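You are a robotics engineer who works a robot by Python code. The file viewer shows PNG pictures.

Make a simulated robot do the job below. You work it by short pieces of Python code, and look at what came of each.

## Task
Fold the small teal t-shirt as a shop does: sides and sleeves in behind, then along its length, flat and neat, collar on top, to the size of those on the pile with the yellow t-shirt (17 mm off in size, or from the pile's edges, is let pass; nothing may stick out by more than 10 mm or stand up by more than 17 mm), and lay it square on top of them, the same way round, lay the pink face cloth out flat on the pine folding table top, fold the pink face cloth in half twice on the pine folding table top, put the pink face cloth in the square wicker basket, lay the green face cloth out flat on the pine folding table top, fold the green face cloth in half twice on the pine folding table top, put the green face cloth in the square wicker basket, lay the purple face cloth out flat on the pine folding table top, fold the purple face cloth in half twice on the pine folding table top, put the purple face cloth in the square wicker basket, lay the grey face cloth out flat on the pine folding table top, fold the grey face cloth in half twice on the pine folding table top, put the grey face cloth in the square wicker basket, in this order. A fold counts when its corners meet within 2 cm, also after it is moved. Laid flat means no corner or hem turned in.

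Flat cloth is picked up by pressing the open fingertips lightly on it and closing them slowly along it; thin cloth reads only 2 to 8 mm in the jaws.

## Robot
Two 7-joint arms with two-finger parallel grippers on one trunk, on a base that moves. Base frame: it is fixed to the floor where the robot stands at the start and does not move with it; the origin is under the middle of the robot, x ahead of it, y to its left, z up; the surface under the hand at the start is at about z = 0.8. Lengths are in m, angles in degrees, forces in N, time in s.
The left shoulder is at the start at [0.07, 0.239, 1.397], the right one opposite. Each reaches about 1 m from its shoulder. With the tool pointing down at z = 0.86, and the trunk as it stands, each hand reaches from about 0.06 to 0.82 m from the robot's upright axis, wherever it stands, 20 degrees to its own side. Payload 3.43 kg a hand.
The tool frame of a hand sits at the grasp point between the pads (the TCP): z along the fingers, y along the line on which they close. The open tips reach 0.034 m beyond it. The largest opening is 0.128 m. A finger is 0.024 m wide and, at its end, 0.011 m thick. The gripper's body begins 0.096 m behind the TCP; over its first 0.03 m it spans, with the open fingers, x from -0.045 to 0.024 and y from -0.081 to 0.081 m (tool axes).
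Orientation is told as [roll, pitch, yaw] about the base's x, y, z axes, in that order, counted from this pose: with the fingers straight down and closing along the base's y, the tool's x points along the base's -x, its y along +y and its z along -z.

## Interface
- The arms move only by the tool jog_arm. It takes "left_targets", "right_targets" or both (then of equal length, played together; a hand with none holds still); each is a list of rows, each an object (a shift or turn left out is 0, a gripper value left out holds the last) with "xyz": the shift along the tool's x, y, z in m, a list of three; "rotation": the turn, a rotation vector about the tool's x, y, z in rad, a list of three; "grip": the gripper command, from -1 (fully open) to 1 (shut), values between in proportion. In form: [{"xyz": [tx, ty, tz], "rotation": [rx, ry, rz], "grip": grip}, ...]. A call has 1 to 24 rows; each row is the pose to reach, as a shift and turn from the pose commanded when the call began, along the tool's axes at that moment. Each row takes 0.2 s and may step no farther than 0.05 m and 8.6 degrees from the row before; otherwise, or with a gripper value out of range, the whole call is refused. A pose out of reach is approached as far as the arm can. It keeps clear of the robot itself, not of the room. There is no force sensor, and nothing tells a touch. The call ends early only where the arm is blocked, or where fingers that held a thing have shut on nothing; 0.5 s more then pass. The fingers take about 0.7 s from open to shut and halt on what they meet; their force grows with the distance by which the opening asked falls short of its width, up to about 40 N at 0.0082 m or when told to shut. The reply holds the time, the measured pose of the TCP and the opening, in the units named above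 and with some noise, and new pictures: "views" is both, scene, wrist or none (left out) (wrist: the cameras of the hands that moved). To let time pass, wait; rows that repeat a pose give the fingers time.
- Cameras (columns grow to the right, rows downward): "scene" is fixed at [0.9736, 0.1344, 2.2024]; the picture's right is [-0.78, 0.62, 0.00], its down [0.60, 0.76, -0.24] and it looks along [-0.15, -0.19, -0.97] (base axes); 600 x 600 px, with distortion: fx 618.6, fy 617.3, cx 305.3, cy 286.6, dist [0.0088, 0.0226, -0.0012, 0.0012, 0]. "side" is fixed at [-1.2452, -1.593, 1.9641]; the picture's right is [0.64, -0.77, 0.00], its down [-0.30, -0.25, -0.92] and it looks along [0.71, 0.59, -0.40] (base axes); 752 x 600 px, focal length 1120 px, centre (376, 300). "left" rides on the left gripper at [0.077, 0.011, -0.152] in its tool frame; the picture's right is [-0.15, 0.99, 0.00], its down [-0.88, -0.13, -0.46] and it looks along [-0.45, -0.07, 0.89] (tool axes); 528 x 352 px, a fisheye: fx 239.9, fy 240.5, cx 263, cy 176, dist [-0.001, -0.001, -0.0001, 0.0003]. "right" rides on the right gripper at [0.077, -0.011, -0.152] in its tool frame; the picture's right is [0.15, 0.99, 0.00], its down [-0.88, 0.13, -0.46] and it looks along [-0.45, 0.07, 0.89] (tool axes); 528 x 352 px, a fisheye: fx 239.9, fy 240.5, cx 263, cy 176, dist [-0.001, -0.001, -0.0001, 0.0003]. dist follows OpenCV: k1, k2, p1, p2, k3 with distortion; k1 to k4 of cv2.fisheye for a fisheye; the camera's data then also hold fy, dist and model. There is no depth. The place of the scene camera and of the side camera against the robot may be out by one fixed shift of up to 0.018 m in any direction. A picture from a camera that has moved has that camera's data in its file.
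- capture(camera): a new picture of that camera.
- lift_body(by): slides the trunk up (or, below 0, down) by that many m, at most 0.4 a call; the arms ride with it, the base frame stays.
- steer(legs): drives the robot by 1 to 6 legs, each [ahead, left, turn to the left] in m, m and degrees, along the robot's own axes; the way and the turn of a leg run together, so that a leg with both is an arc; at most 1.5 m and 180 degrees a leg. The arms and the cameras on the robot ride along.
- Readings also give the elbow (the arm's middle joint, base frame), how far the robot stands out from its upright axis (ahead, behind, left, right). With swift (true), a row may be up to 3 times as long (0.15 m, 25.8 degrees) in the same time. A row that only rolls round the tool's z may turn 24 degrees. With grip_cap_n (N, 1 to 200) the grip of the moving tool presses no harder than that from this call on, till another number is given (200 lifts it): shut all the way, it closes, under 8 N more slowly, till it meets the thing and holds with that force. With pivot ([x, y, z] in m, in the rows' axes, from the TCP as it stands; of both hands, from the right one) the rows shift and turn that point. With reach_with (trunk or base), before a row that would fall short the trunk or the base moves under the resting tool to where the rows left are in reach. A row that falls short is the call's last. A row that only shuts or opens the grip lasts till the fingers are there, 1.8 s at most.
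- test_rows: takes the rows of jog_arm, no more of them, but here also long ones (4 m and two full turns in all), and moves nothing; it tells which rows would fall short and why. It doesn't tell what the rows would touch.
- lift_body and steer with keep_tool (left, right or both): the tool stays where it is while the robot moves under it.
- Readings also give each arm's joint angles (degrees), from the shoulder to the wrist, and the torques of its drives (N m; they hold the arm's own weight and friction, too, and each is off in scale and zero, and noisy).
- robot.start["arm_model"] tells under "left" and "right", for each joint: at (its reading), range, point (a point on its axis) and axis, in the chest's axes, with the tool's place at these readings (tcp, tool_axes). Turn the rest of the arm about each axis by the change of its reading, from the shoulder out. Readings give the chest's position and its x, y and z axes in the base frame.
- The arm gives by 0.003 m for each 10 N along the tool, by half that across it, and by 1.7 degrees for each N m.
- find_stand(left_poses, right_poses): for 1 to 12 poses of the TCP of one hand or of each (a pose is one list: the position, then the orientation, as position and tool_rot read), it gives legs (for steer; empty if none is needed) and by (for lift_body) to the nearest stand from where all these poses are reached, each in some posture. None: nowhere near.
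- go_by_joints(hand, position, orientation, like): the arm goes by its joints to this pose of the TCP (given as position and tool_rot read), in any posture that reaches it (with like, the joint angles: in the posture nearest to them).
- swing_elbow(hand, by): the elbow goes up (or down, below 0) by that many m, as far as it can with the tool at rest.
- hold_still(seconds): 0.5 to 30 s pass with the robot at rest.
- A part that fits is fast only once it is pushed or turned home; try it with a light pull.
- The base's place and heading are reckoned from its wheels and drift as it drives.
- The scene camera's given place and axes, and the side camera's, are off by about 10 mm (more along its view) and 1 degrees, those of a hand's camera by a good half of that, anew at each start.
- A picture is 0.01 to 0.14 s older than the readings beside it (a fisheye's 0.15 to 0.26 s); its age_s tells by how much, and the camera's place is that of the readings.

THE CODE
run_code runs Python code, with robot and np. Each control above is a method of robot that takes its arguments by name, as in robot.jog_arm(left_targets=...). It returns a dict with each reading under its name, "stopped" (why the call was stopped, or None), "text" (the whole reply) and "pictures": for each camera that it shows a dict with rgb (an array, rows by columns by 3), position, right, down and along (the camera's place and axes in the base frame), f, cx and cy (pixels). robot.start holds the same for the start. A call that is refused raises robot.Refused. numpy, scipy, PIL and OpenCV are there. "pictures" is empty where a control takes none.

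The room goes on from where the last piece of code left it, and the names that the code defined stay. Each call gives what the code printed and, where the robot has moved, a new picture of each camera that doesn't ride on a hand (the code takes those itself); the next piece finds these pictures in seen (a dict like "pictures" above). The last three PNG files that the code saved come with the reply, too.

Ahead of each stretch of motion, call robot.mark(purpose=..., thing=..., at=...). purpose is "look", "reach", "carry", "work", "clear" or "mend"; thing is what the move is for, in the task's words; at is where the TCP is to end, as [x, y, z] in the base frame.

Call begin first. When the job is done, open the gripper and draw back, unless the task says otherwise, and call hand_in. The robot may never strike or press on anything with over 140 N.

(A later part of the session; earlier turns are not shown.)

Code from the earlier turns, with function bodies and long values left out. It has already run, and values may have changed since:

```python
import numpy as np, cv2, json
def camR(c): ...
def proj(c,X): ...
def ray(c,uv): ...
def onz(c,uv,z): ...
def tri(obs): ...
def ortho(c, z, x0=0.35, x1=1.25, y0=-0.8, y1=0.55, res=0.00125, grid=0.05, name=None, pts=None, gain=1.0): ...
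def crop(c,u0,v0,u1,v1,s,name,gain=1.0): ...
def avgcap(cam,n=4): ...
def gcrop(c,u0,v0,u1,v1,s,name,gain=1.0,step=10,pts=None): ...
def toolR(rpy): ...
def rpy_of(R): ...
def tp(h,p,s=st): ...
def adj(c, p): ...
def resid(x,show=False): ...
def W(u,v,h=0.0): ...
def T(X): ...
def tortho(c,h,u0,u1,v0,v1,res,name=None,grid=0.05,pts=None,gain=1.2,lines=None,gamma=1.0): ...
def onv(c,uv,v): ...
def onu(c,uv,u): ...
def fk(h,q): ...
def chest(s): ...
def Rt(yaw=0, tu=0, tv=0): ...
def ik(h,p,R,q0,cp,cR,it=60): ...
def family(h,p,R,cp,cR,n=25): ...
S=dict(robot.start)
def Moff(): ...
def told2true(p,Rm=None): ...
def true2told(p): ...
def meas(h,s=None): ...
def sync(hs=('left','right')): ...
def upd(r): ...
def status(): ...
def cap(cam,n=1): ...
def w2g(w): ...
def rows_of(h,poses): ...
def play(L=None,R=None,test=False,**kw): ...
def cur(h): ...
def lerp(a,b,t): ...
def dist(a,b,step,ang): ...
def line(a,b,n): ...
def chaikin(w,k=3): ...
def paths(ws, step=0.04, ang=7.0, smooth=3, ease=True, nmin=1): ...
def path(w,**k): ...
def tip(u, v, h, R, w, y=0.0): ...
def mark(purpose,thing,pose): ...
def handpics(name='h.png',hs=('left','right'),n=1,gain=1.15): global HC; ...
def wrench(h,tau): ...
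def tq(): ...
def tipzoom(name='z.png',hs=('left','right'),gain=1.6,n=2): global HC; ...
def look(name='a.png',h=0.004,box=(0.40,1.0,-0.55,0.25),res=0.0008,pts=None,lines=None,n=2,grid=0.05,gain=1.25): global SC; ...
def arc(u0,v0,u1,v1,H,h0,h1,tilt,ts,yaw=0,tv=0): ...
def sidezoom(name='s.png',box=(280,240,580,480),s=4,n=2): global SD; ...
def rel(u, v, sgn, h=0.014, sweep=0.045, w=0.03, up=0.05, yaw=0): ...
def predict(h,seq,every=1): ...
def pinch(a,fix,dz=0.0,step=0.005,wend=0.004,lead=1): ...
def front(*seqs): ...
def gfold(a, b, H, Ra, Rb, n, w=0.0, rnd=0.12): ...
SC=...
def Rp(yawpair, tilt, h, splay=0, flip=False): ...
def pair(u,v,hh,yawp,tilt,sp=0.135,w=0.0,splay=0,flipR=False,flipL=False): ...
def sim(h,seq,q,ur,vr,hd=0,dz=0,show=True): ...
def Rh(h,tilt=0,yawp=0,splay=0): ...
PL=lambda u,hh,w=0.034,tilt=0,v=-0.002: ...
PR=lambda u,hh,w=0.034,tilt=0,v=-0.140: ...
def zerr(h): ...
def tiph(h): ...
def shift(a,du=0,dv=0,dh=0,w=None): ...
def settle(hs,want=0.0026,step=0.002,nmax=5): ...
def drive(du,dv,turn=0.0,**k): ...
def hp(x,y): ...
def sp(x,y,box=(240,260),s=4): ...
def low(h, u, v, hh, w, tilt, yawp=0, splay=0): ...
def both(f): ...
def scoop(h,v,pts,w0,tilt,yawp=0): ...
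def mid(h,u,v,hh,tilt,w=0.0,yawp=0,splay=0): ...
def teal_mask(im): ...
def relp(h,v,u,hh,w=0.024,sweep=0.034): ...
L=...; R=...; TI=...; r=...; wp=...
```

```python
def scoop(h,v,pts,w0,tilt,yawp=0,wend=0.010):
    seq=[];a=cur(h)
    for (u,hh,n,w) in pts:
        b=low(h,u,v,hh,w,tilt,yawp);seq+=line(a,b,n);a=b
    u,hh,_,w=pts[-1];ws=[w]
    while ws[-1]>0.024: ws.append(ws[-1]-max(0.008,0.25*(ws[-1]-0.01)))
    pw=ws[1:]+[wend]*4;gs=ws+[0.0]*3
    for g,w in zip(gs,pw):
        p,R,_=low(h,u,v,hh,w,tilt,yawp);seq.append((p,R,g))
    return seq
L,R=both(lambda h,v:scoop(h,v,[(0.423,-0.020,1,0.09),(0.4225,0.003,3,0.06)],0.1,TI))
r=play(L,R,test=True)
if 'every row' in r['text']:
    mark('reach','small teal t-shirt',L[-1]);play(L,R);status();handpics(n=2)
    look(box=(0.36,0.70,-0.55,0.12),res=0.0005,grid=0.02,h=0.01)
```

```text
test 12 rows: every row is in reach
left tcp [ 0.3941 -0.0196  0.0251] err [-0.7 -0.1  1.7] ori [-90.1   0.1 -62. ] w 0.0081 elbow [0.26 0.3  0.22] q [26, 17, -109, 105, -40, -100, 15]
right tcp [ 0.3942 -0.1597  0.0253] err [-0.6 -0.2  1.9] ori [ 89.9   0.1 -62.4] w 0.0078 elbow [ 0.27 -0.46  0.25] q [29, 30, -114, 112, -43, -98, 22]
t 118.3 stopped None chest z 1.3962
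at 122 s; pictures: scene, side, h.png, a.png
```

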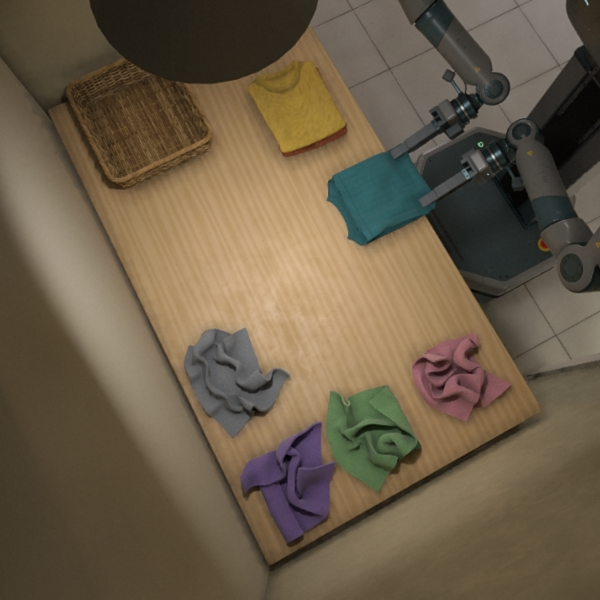

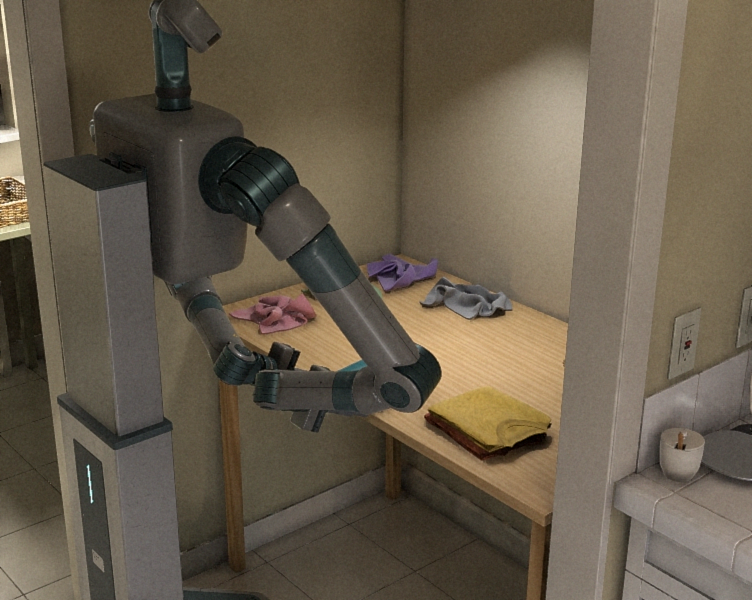

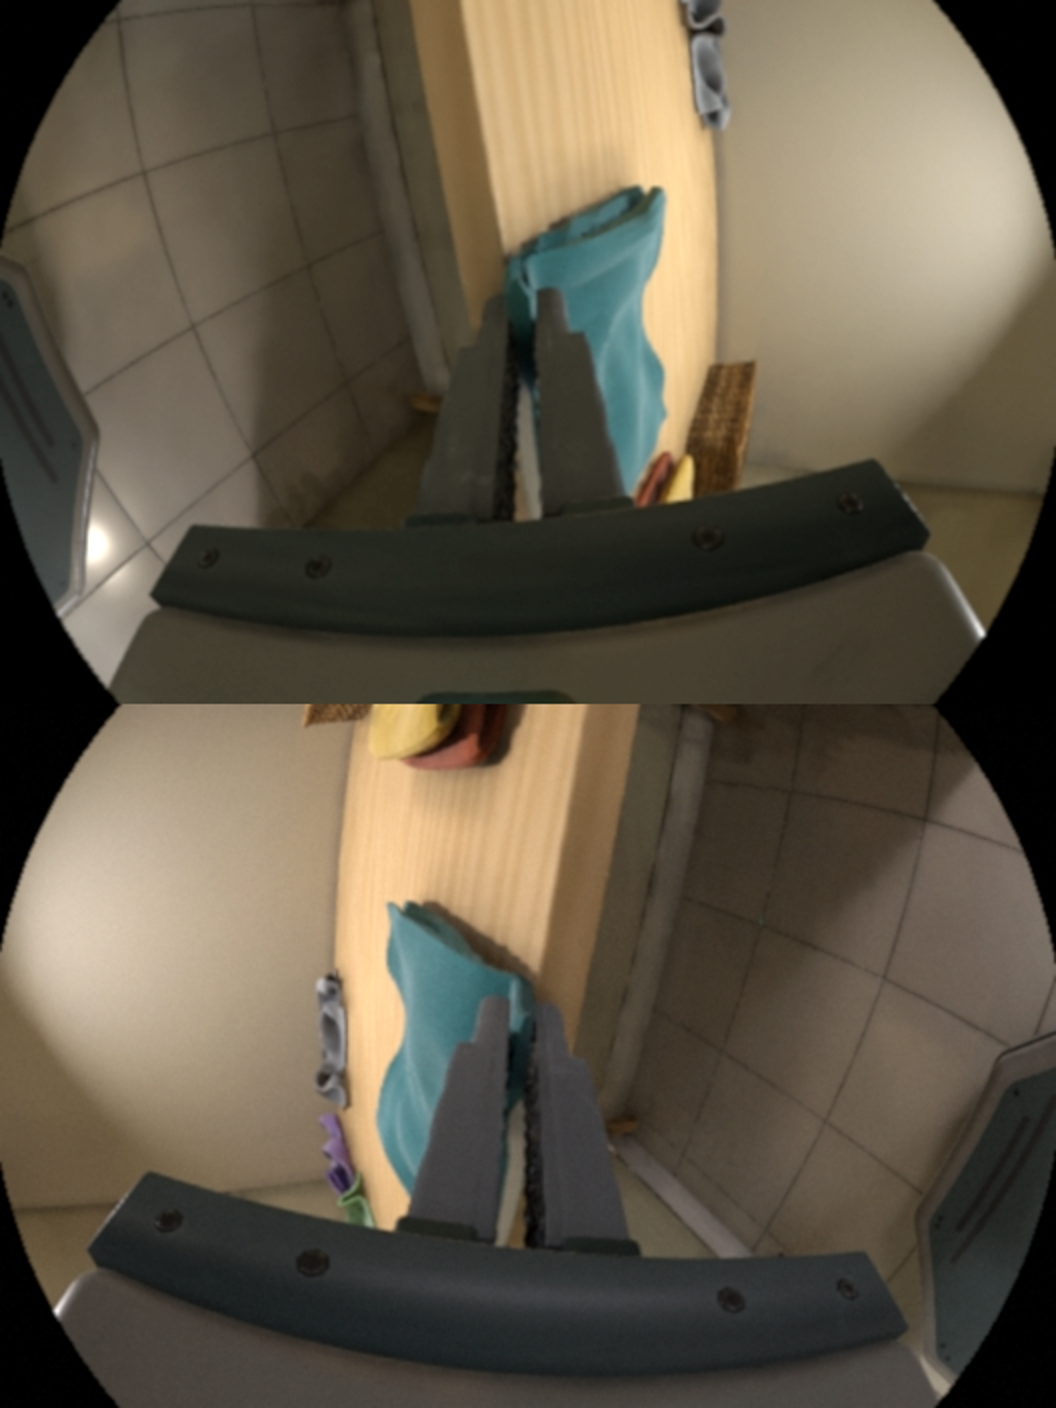

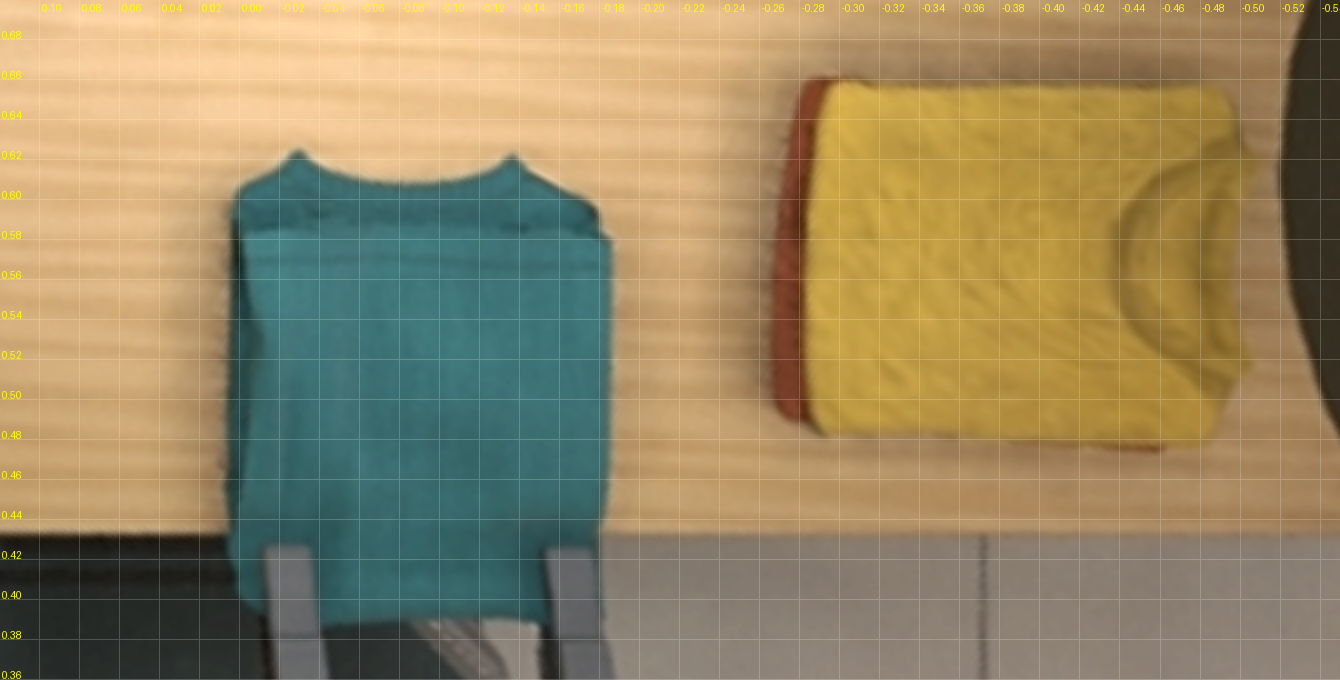

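```python
wp=both(lambda h,v:[cur(h),mid(h,0.435,v,0.07,42),mid(h,0.49,v,0.17,18),mid(h,0.53,v,0.255,0)])
L,R=paths(wp,step=0.025,ang=6)
r=play(L,R,test=True)
if 'every row' in r['text']:
    mark('carry','small teal t-shirt',W(0.575,-0.30,0.07));play(L,R);status();handpics(n=1)
    sidezoom(box=(280,230,580,480),s=4)
```

```text
test 14 rows: every row is in reach
left tcp [ 0.5288 -0.0197  0.2895] err [-1.2 -0.2  0.5] ori [-89.8   0.   -0.2] w 0.0075 elbow [0.48 0.3  0.44] q [66, 17, -72, 111, 72, -107, -2]
right tcp [ 0.5287 -0.1598  0.2895] err [-1.3 -0.3  0.5] ori [90.1 -0.1 -0.2] w 0.0075 elbow [ 0.45 -0.48  0.48] q [70, 34, -76, 119, 76, -100, -7]
t 130.6 stopped None chest z 1.3954
at 131 s; pictures: scene, side, h.png, s.png
```

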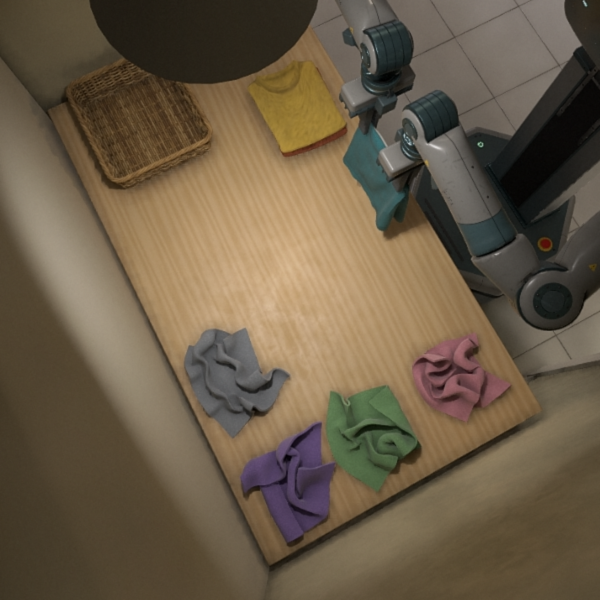

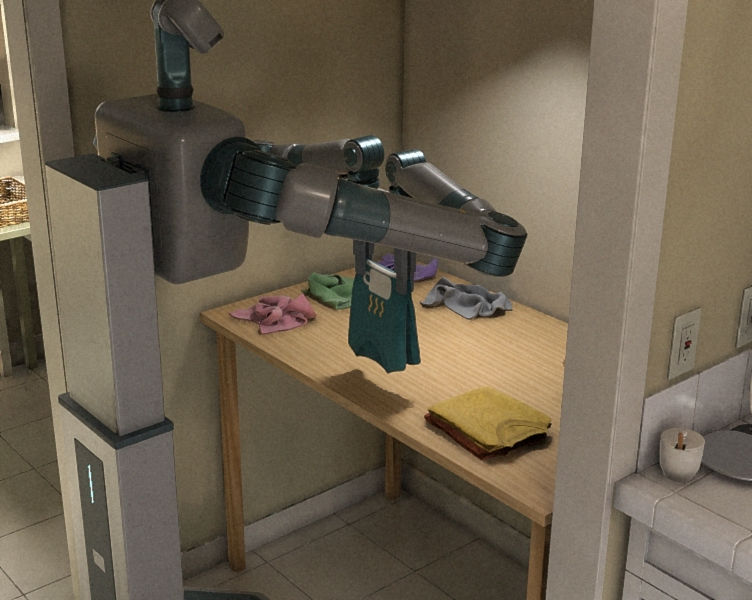

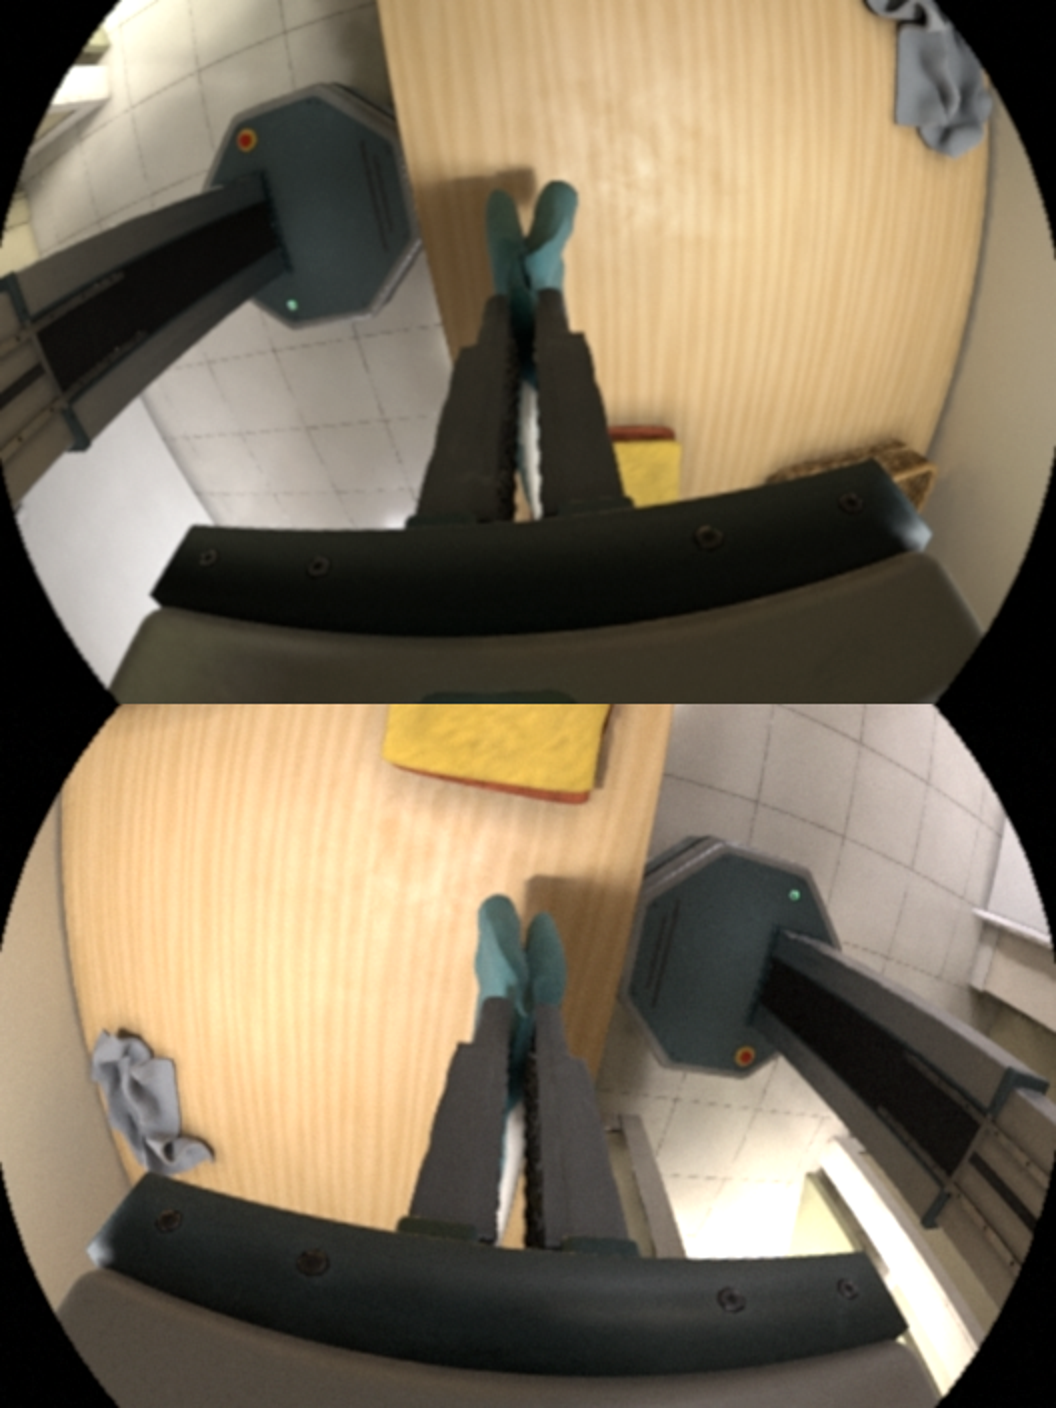

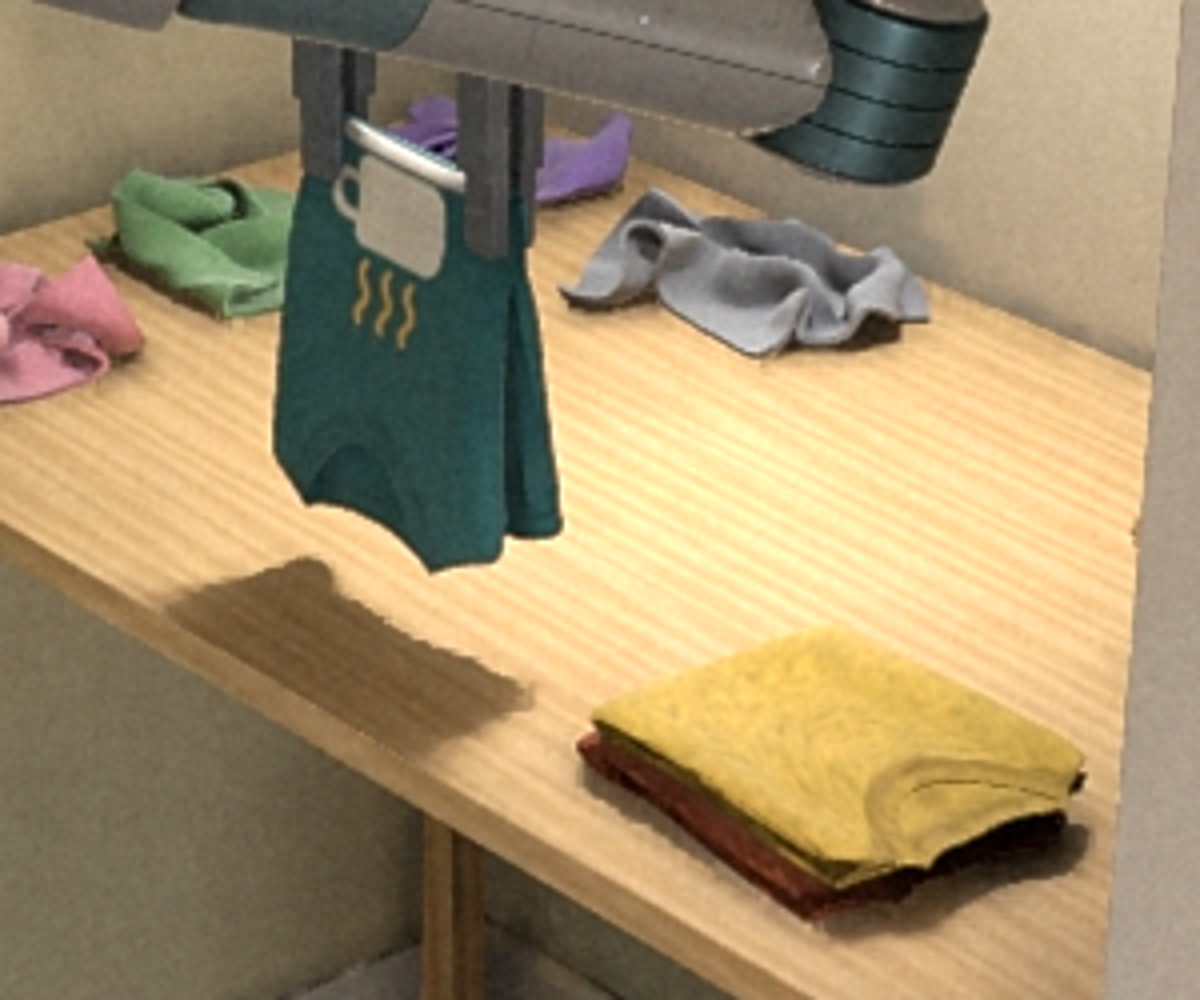

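```python
SP=0.14
def pr(u,v,hh,yawp,tilt,w=0.0): return pair(u,v,hh,yawp,tilt,SP,w)
def pairpath(keys,**k):
    # keys: (u,v,h,yaw,tilt); rounded in these terms so the hands keep their spacing
    K=[np.array(x,float) for x in keys]
    for _ in range(3):
        if len(K)<3: break
        o=[K[0]]
        for i in range(len(K)-1):
            if i>0: o.append(K[i]*0.75+K[i+1]*0.25)
            if i<len(K)-2: o.append(K[i]*0.25+K[i+1]*0.75)
        K=o+[K[-1]]
    D=[K[0]]
    for a,b in zip(K[:-1],K[1:]):
        m=max(1,int(np.ceil(max(abs(b[3]-a[3]),abs(b[4]-a[4]))/3)));D+=[a+(b-a)*(i+1)/m for i in range(m)]
    ps=[pr(*x) for x in D]
    return paths([[p[0] for p in ps],[p[1] for p in ps]],smooth=0,**k)
k0=(0.53,-0.0895,0.255,0,0)
L,R=pairpath([k0,(0.56,-0.25,0.26,45,-18),(0.575,-0.465,0.245,89,-32)],step=0.03,ang=6)
predict('left',L);predict('right',R)
r=play(L,R,test=True)
L2,R2=pairpath([(0.575,-0.465,0.245,89,-32),(0.575,-0.45,0.19,89,-35),(0.575,-0.301,0.05,89,-58)],step=0.03,ang=6)
predict('left',L+L2);predict('right',R+R2)
r=play(L+L2,R+R2,test=True)
```

```text
left elbow v range 0.01 0.29 h min 0.39 end [0.44 0.01 0.44] q [64, -23, -78, 65, 63, -67, 81] res 0.0001
right elbow v range -0.56 -0.49 h min 0.48 end [ 0.41 -0.56  0.54] q [81, 46, -95, 95, 63, -104, -129] res 0.0
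test 18 rows: every row is in reach
left elbow v range 0.01 0.29 h min 0.27 end [0.37 0.23 0.27] q [39, 7, -79, 77, 80, -32, 42] res 0.0001
right elbow v range -0.56 -0.28 h min 0.38 end [ 0.47 -0.28  0.38] q [62, 6, -109, 52, 49, -107, -119] res 0.0
test 29 rows: every row is in reach
at 131 s; pictures: scene, side
```

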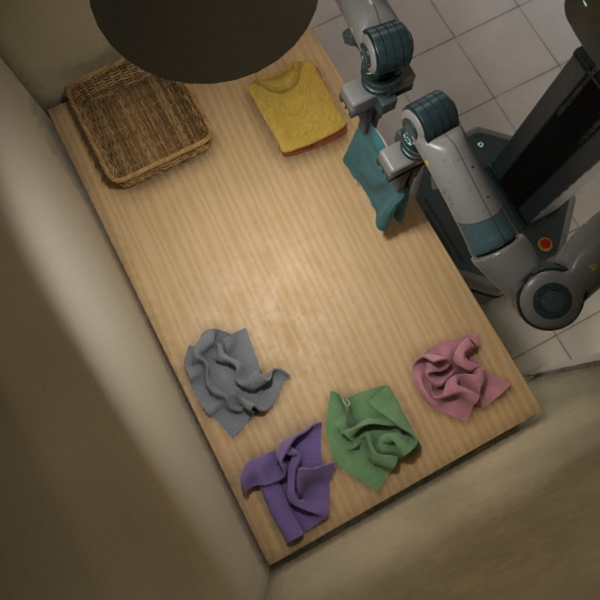

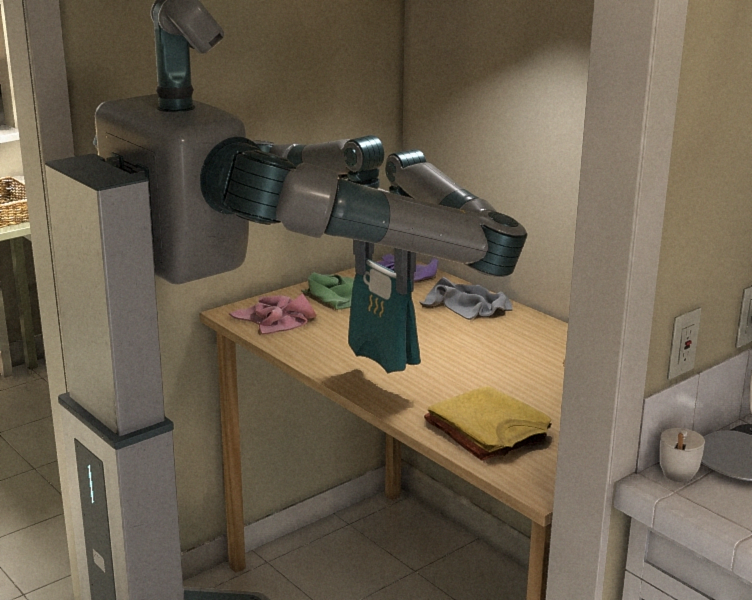

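```python
mark('carry','small teal t-shirt',W(0.575,-0.30,0.07))
play(L[:11],R[:11]);e=T(told2true(S['right_elbow']));print('elbow',e.round(3))
E=predict('right',R[11:])
if E[:,1].min()>-0.595 and not S['stopped']:
    play(L[11:],R[11:])
status();handpics(n=2);sidezoom(box=(380,260,580,480),s=5)
look(box=(0.40,0.75,-0.6,-0.2),res=0.0005,grid=0.02,h=0.035)
```

```text
elbow [ 0.449 -0.514  0.564]
right elbow v range -0.55 -0.52 h min 0.56 end [ 0.42 -0.55  0.57] q [88, 45, -106, 95, 68, -99, -126] res 0.0
left tcp [ 0.5039 -0.4459  0.2746] err [-1.4 -0.1  0.8] ori [ -1.1 -32.    0.5] w 0.0075 elbow [0.45 0.02 0.45] q [67, -22, -82, 68, 67, -64, 85]
right tcp [ 0.6441 -0.4485  0.2738] err [-1.2 -0.3 -0. ] ori [178.9 -32.    0.7] w 0.0072 elbow [ 0.42 -0.56  0.58] q [88, 45, -105, 96, 67, -100, -125]
t 137.7 stopped None chest z 1.396
at 138 s; pictures: scene, side, h.png, s.png, a.png
```

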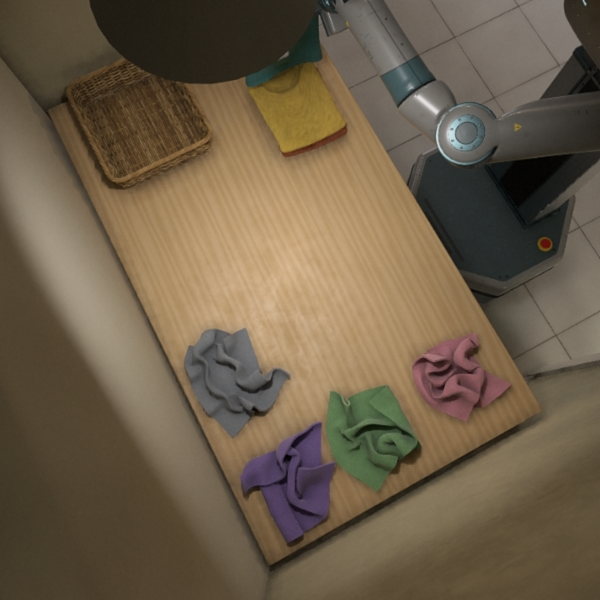

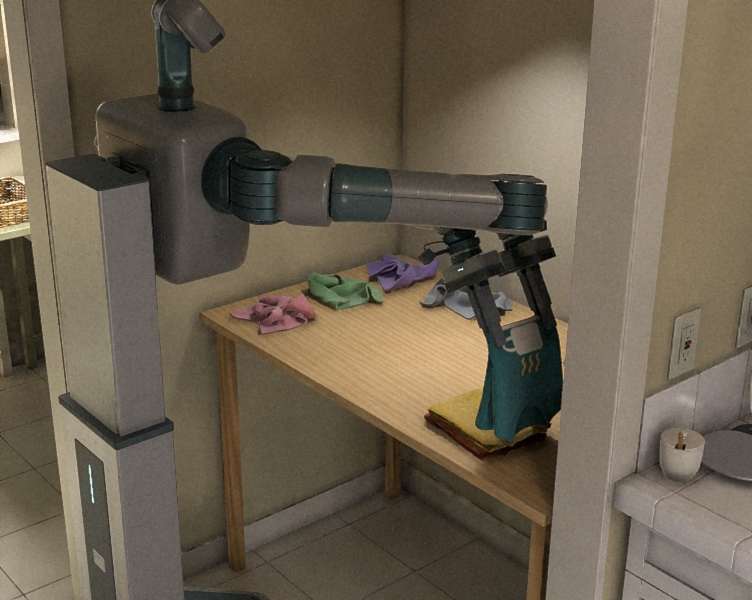

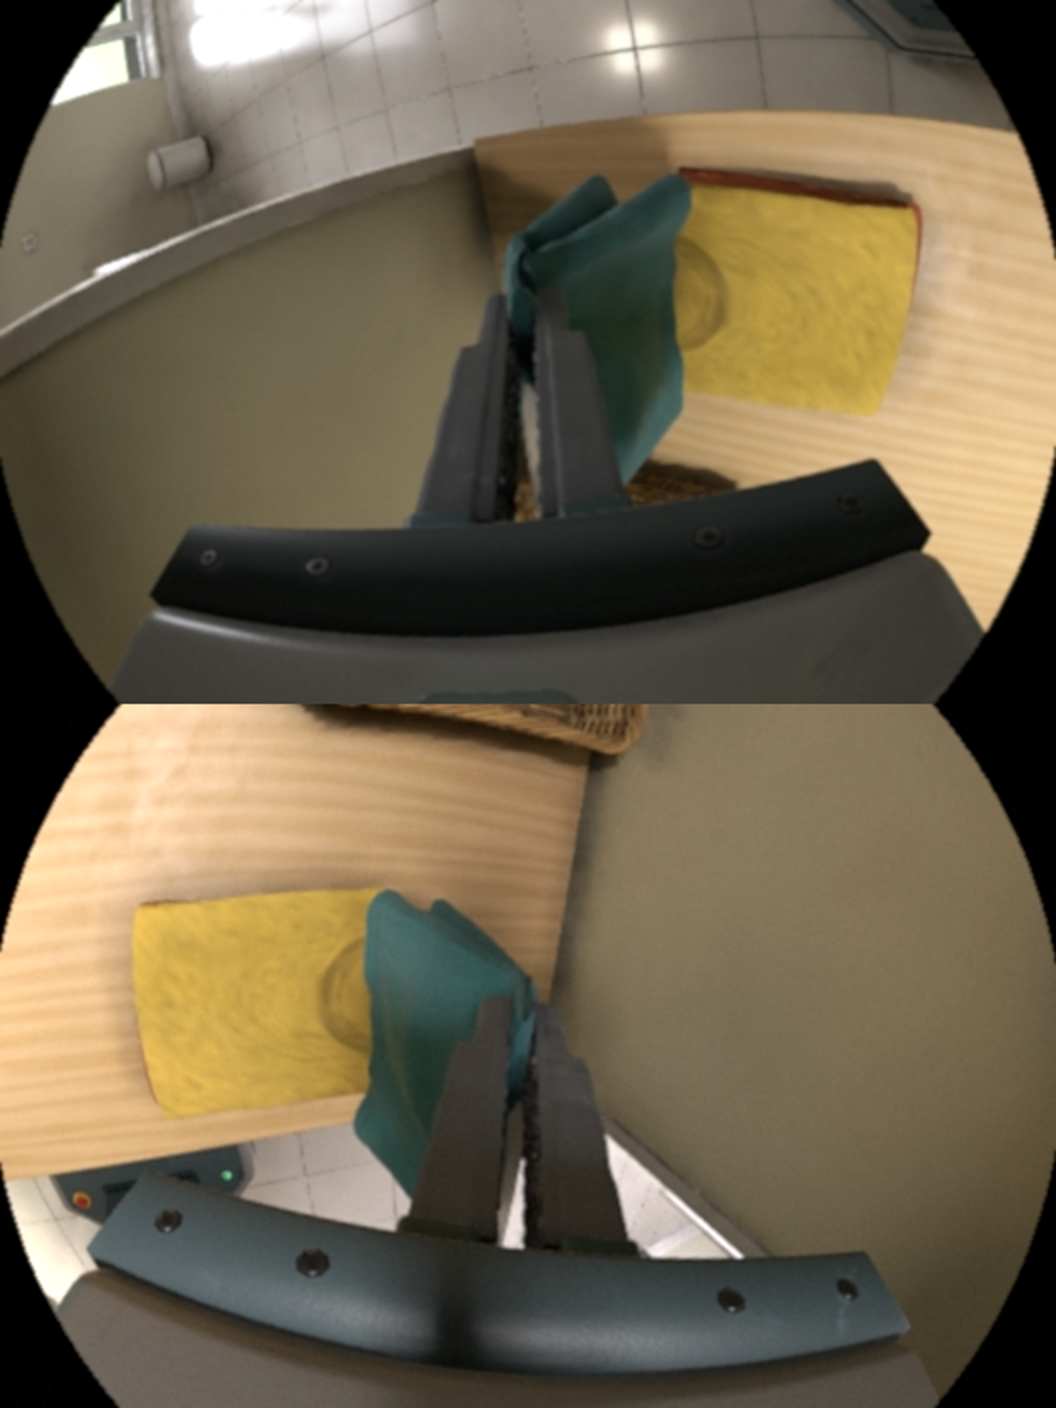

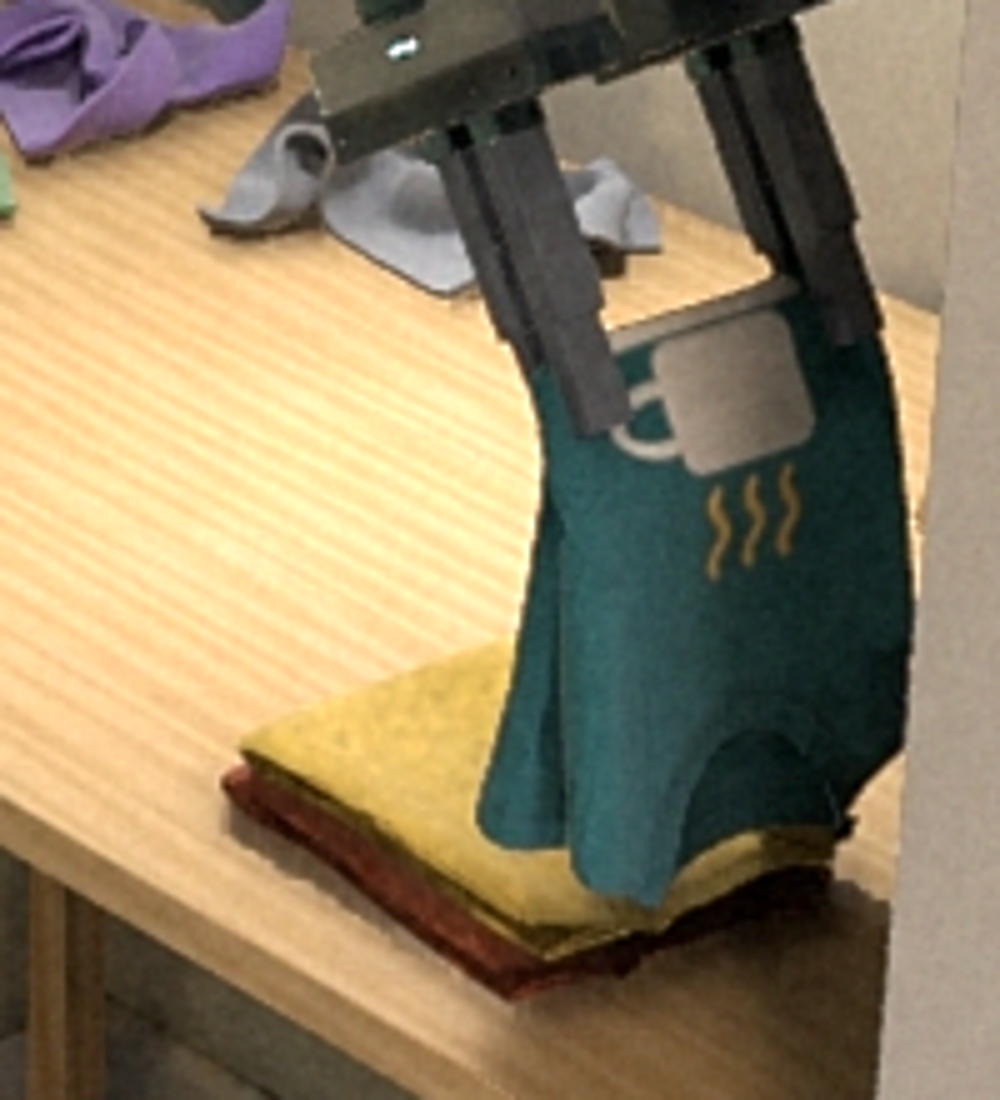

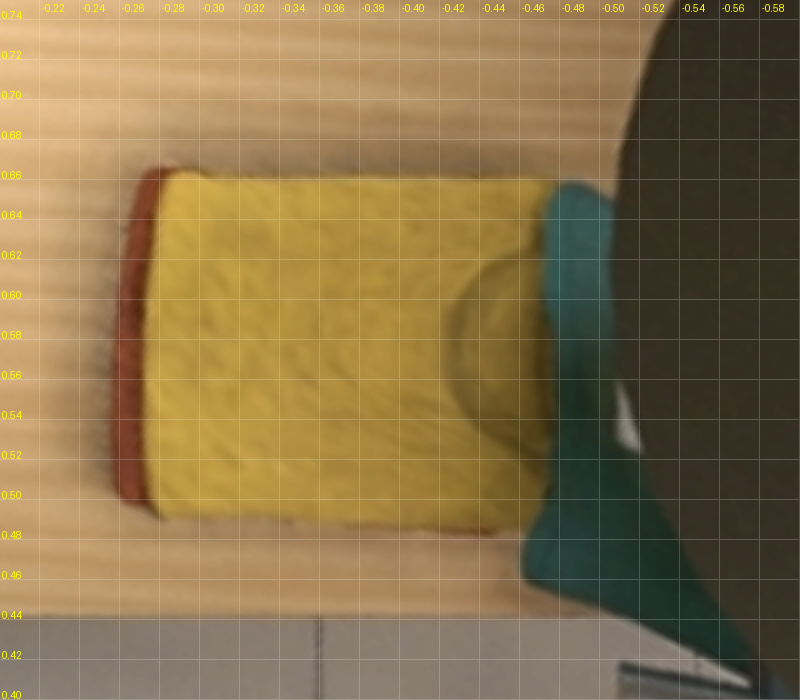

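```python
b5=((380,260),5)
def scp(u,v,h=0.035): return proj(SC,W(u,v,h))[0]
for nm,o in {'hem near':[(HC['left'],hp(690,183)),(HC['right'],hp(356,1128)),(SD,sp(482,828,*b5)),(SC,scp(0.464,-0.463))],
 'hem far':[(HC['left'],hp(683,408)),(HC['right'],hp(374,896)),(SC,scp(0.654,-0.476))],
 'shoulder near':[(HC['left'],hp(600,178)),(SD,sp(580,885,*b5))],
 'Y near-left':[(HC['left'],hp(915,209)),(HC['right'],hp(168,1113)),(SD,sp(243,752,*b5))],
 'Y far-left':[(HC['left'],hp(876,412)),(HC['right'],hp(137,909))]}.items():
    X,e=tri(o);print(nm,T(X).round(4),np.round(e,4))
tortho(HC['left'],0.033,0.42,0.72,-0.55,-0.2,0.0005,'a.png',grid=0.02)
tortho(HC['right'],0.033,0.42,0.72,-0.55,-0.2,0.0005,'b.png',grid=0.02)
```

```text
hem near [ 0.4773 -0.4404  0.0721] [0.0035 0.0019 0.0021 0.0017]
hem far [ 0.6627 -0.4528  0.073 ] [0.0045 0.0034 0.0016]
shoulder near [ 0.472  -0.5013  0.0744] [0.0026 0.0026]
Y near-left [ 0.4945 -0.2799  0.0312] [0.0034 0.0032 0.0003]
Y far-left [ 0.6615 -0.2857  0.035 ] [0.0027 0.0027]
at 138 s; pictures: a.png, b.png
```

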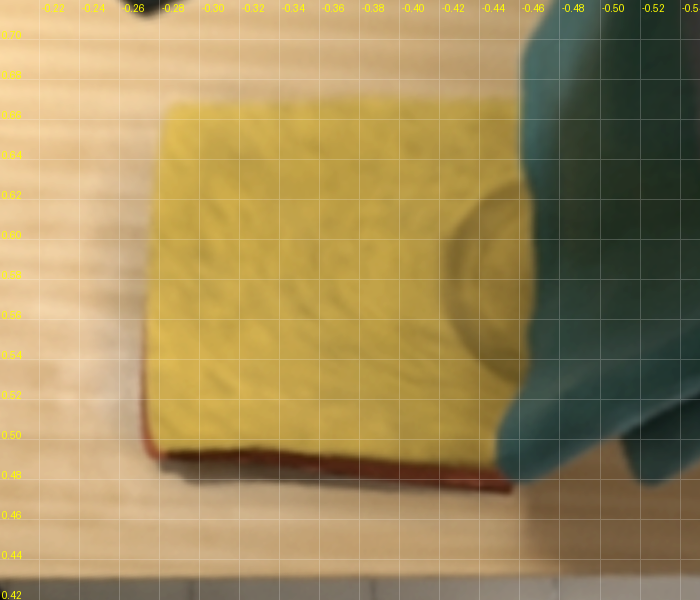

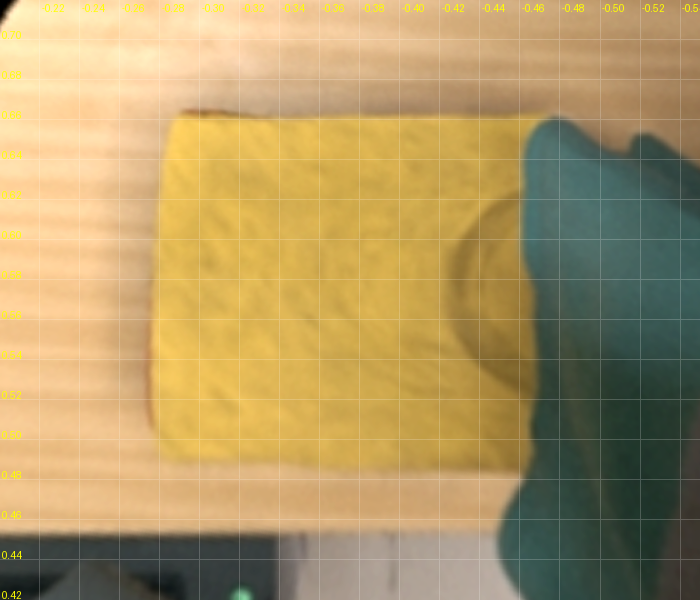

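```python
keys=[(0.575,-0.465,0.245,89,-32),(0.580,-0.503,0.222,89,-42),(0.580,-0.495,0.203,89,-42),(0.580,-0.443,0.186,89,-42),(0.580,-0.415,0.165,89,-43)]
L,R=pairpath(keys,step=0.014,ang=4)
predict('left',L);predict('right',R)
r=play(L,R,test=True)
if 'every row' in r['text']:
    mark('carry','small teal t-shirt',W(0.58,-0.30,0.07));play(L,R)
    status();handpics(n=2);sidezoom(box=(400,300,580,480),s=6)
    look(box=(0.40,0.75,-0.6,-0.2),res=0.0005,grid=0.02,h=0.035)
```

```text
left elbow v range 0.01 0.1 h min 0.37 end [0.44 0.1  0.37] q [56, -9, -84, 75, 63, -50, 78] res 0.0001
right elbow v range -0.55 -0.47 h min 0.51 end [ 0.47 -0.47  0.51] q [79, 31, -110, 86, 61, -102, -118] res 0.0002
test 12 rows: every row is in reach
left tcp [ 0.5092 -0.3908  0.1902] err [-1.2 -0.2  0.3] ori [ -1.4 -42.9   0.7] w 0.0075 elbow [0.45 0.1  0.39] q [60, -9, -89, 77, 65, -46, 82]
right tcp [ 0.6489 -0.3927  0.1901] err [-1.5  0.3  0.2] ori [178.4 -42.8   1. ] w 0.0072 elbow [ 0.46 -0.47  0.51] q [79, 32, -109, 87, 60, -103, -117]
t 140.8 stopped None chest z 1.397
at 141 s; pictures: scene, side, h.png, s.png, a.png
```

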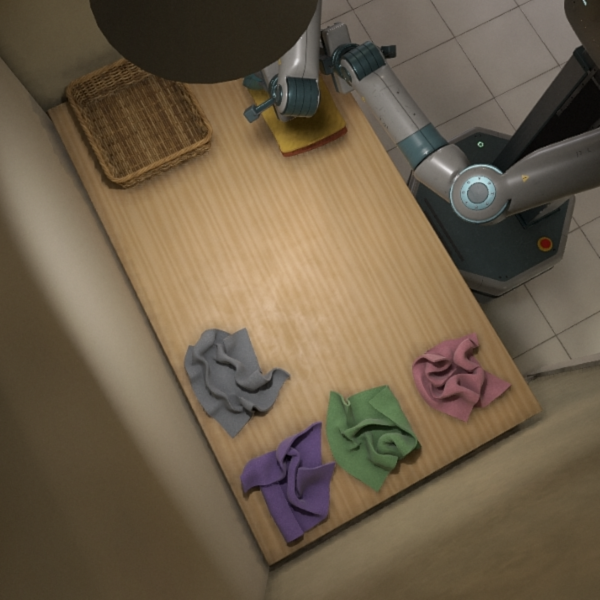

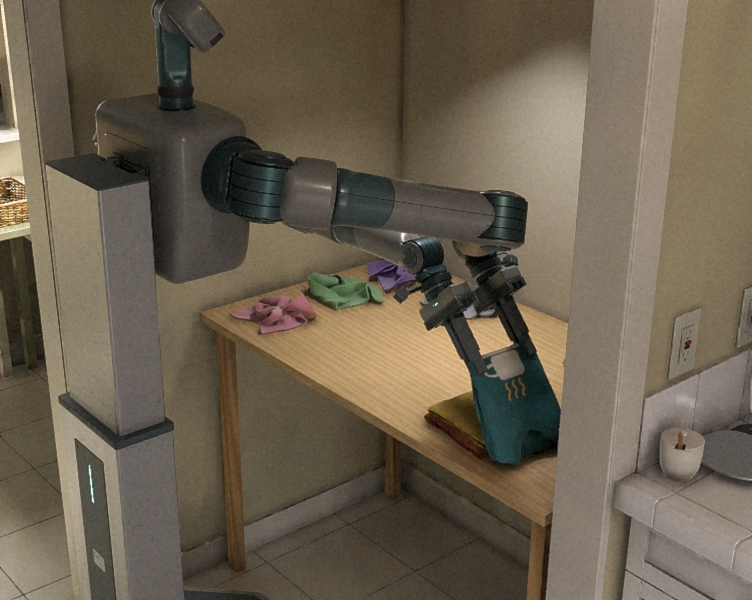

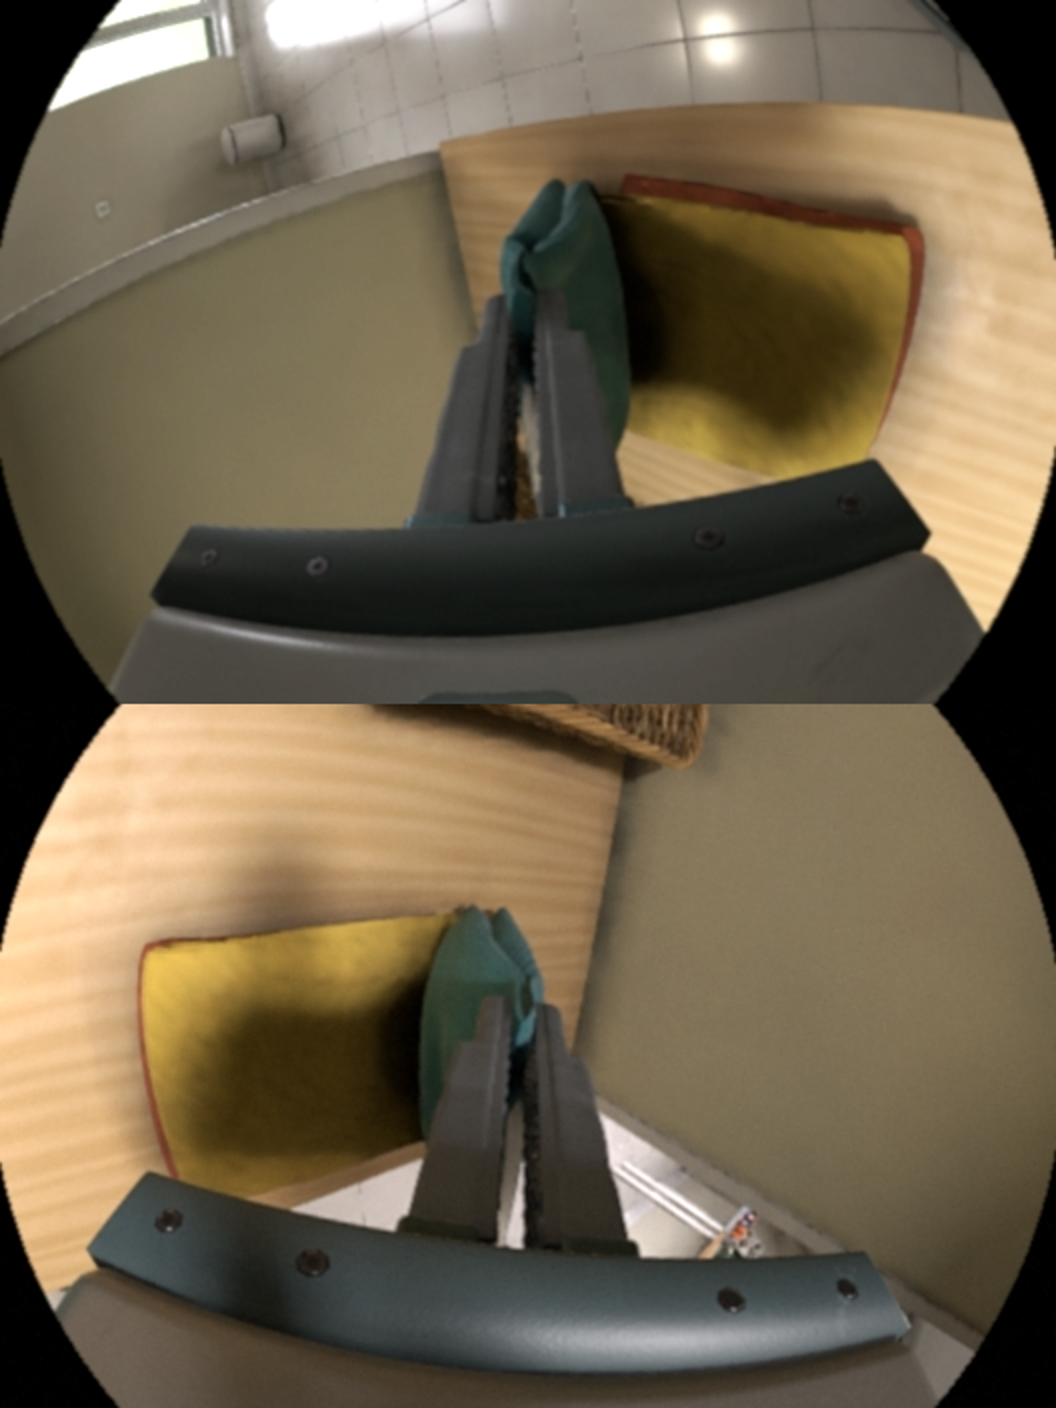

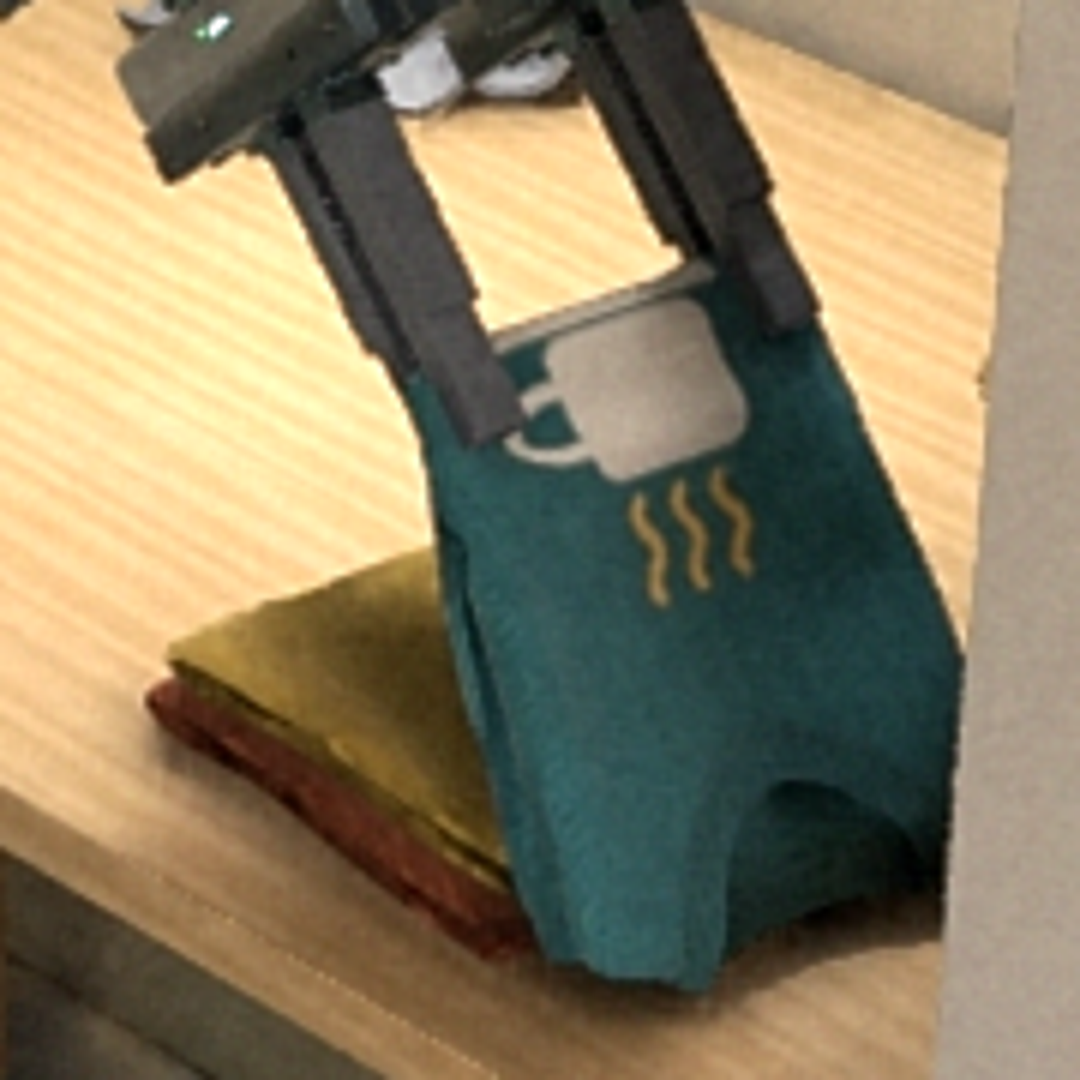

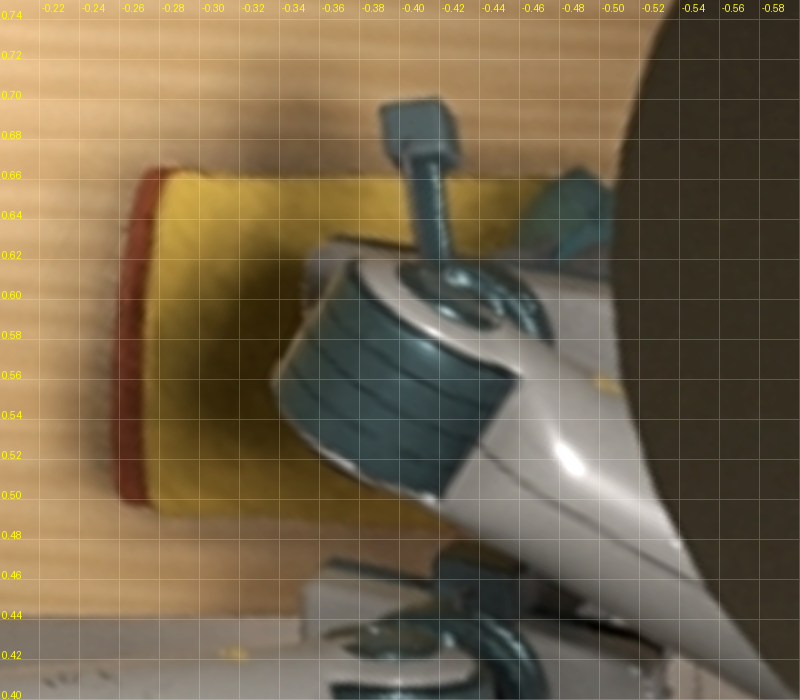

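```python
keys=[(0.580,-0.415,0.165,89,-43),(0.580,-0.383,0.147,89,-46),(0.580,-0.345,0.112,89,-51),(0.580,-0.319,0.078,89,-56),(0.580,-0.303,0.055,89,-60)]
L,R=pairpath(keys,step=0.016,ang=4)
predict('left',L);predict('right',R)
r=play(L,R,test=True)
if 'every row' in r['text']:
    mark('carry','small teal t-shirt',W(0.58,-0.28,0.07));play(L,R)
    status();handpics(n=2);sidezoom(box=(400,330,580,480),s=6)
    YL=[[(0.492,-0.275),(0.484,-0.468),(0.524,-0.493),(0.626,-0.495),(0.660,-0.478),(0.663,-0.284),(0.492,-0.275)]]
    look(box=(0.40,0.75,-0.6,-0.2),res=0.0005,grid=0.02,h=0.055,lines=YL)
```

```text
left elbow v range 0.11 0.23 h min 0.29 end [0.39 0.23 0.29] q [44, 8, -88, 75, 92, -24, 37] res 0.0001
right elbow v range -0.46 -0.27 h min 0.4 end [ 0.47 -0.27  0.4 ] q [64, 3, -117, 49, 55, -105, -118] res 0.0
test 12 rows: every row is in reach
left tcp [ 0.5095 -0.2722  0.0732] err [-1.   0.1  1.2] ori [ -1.5 -59.9   1. ] w 0.0075 elbow [0.39 0.23 0.29] q [45, 8, -88, 77, 88, -23, 42]
right tcp [ 0.6495 -0.2734  0.0727] err [-1.   1.4  0.7] ori [178.1 -60.1   1.5] w 0.0072 elbow [ 0.47 -0.27  0.4 ] q [64, 4, -117, 52, 56, -106, -116]
t 144.8 stopped None chest z 1.3959
at 145 s; pictures: scene, side, h.png, s.png, a.png
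```

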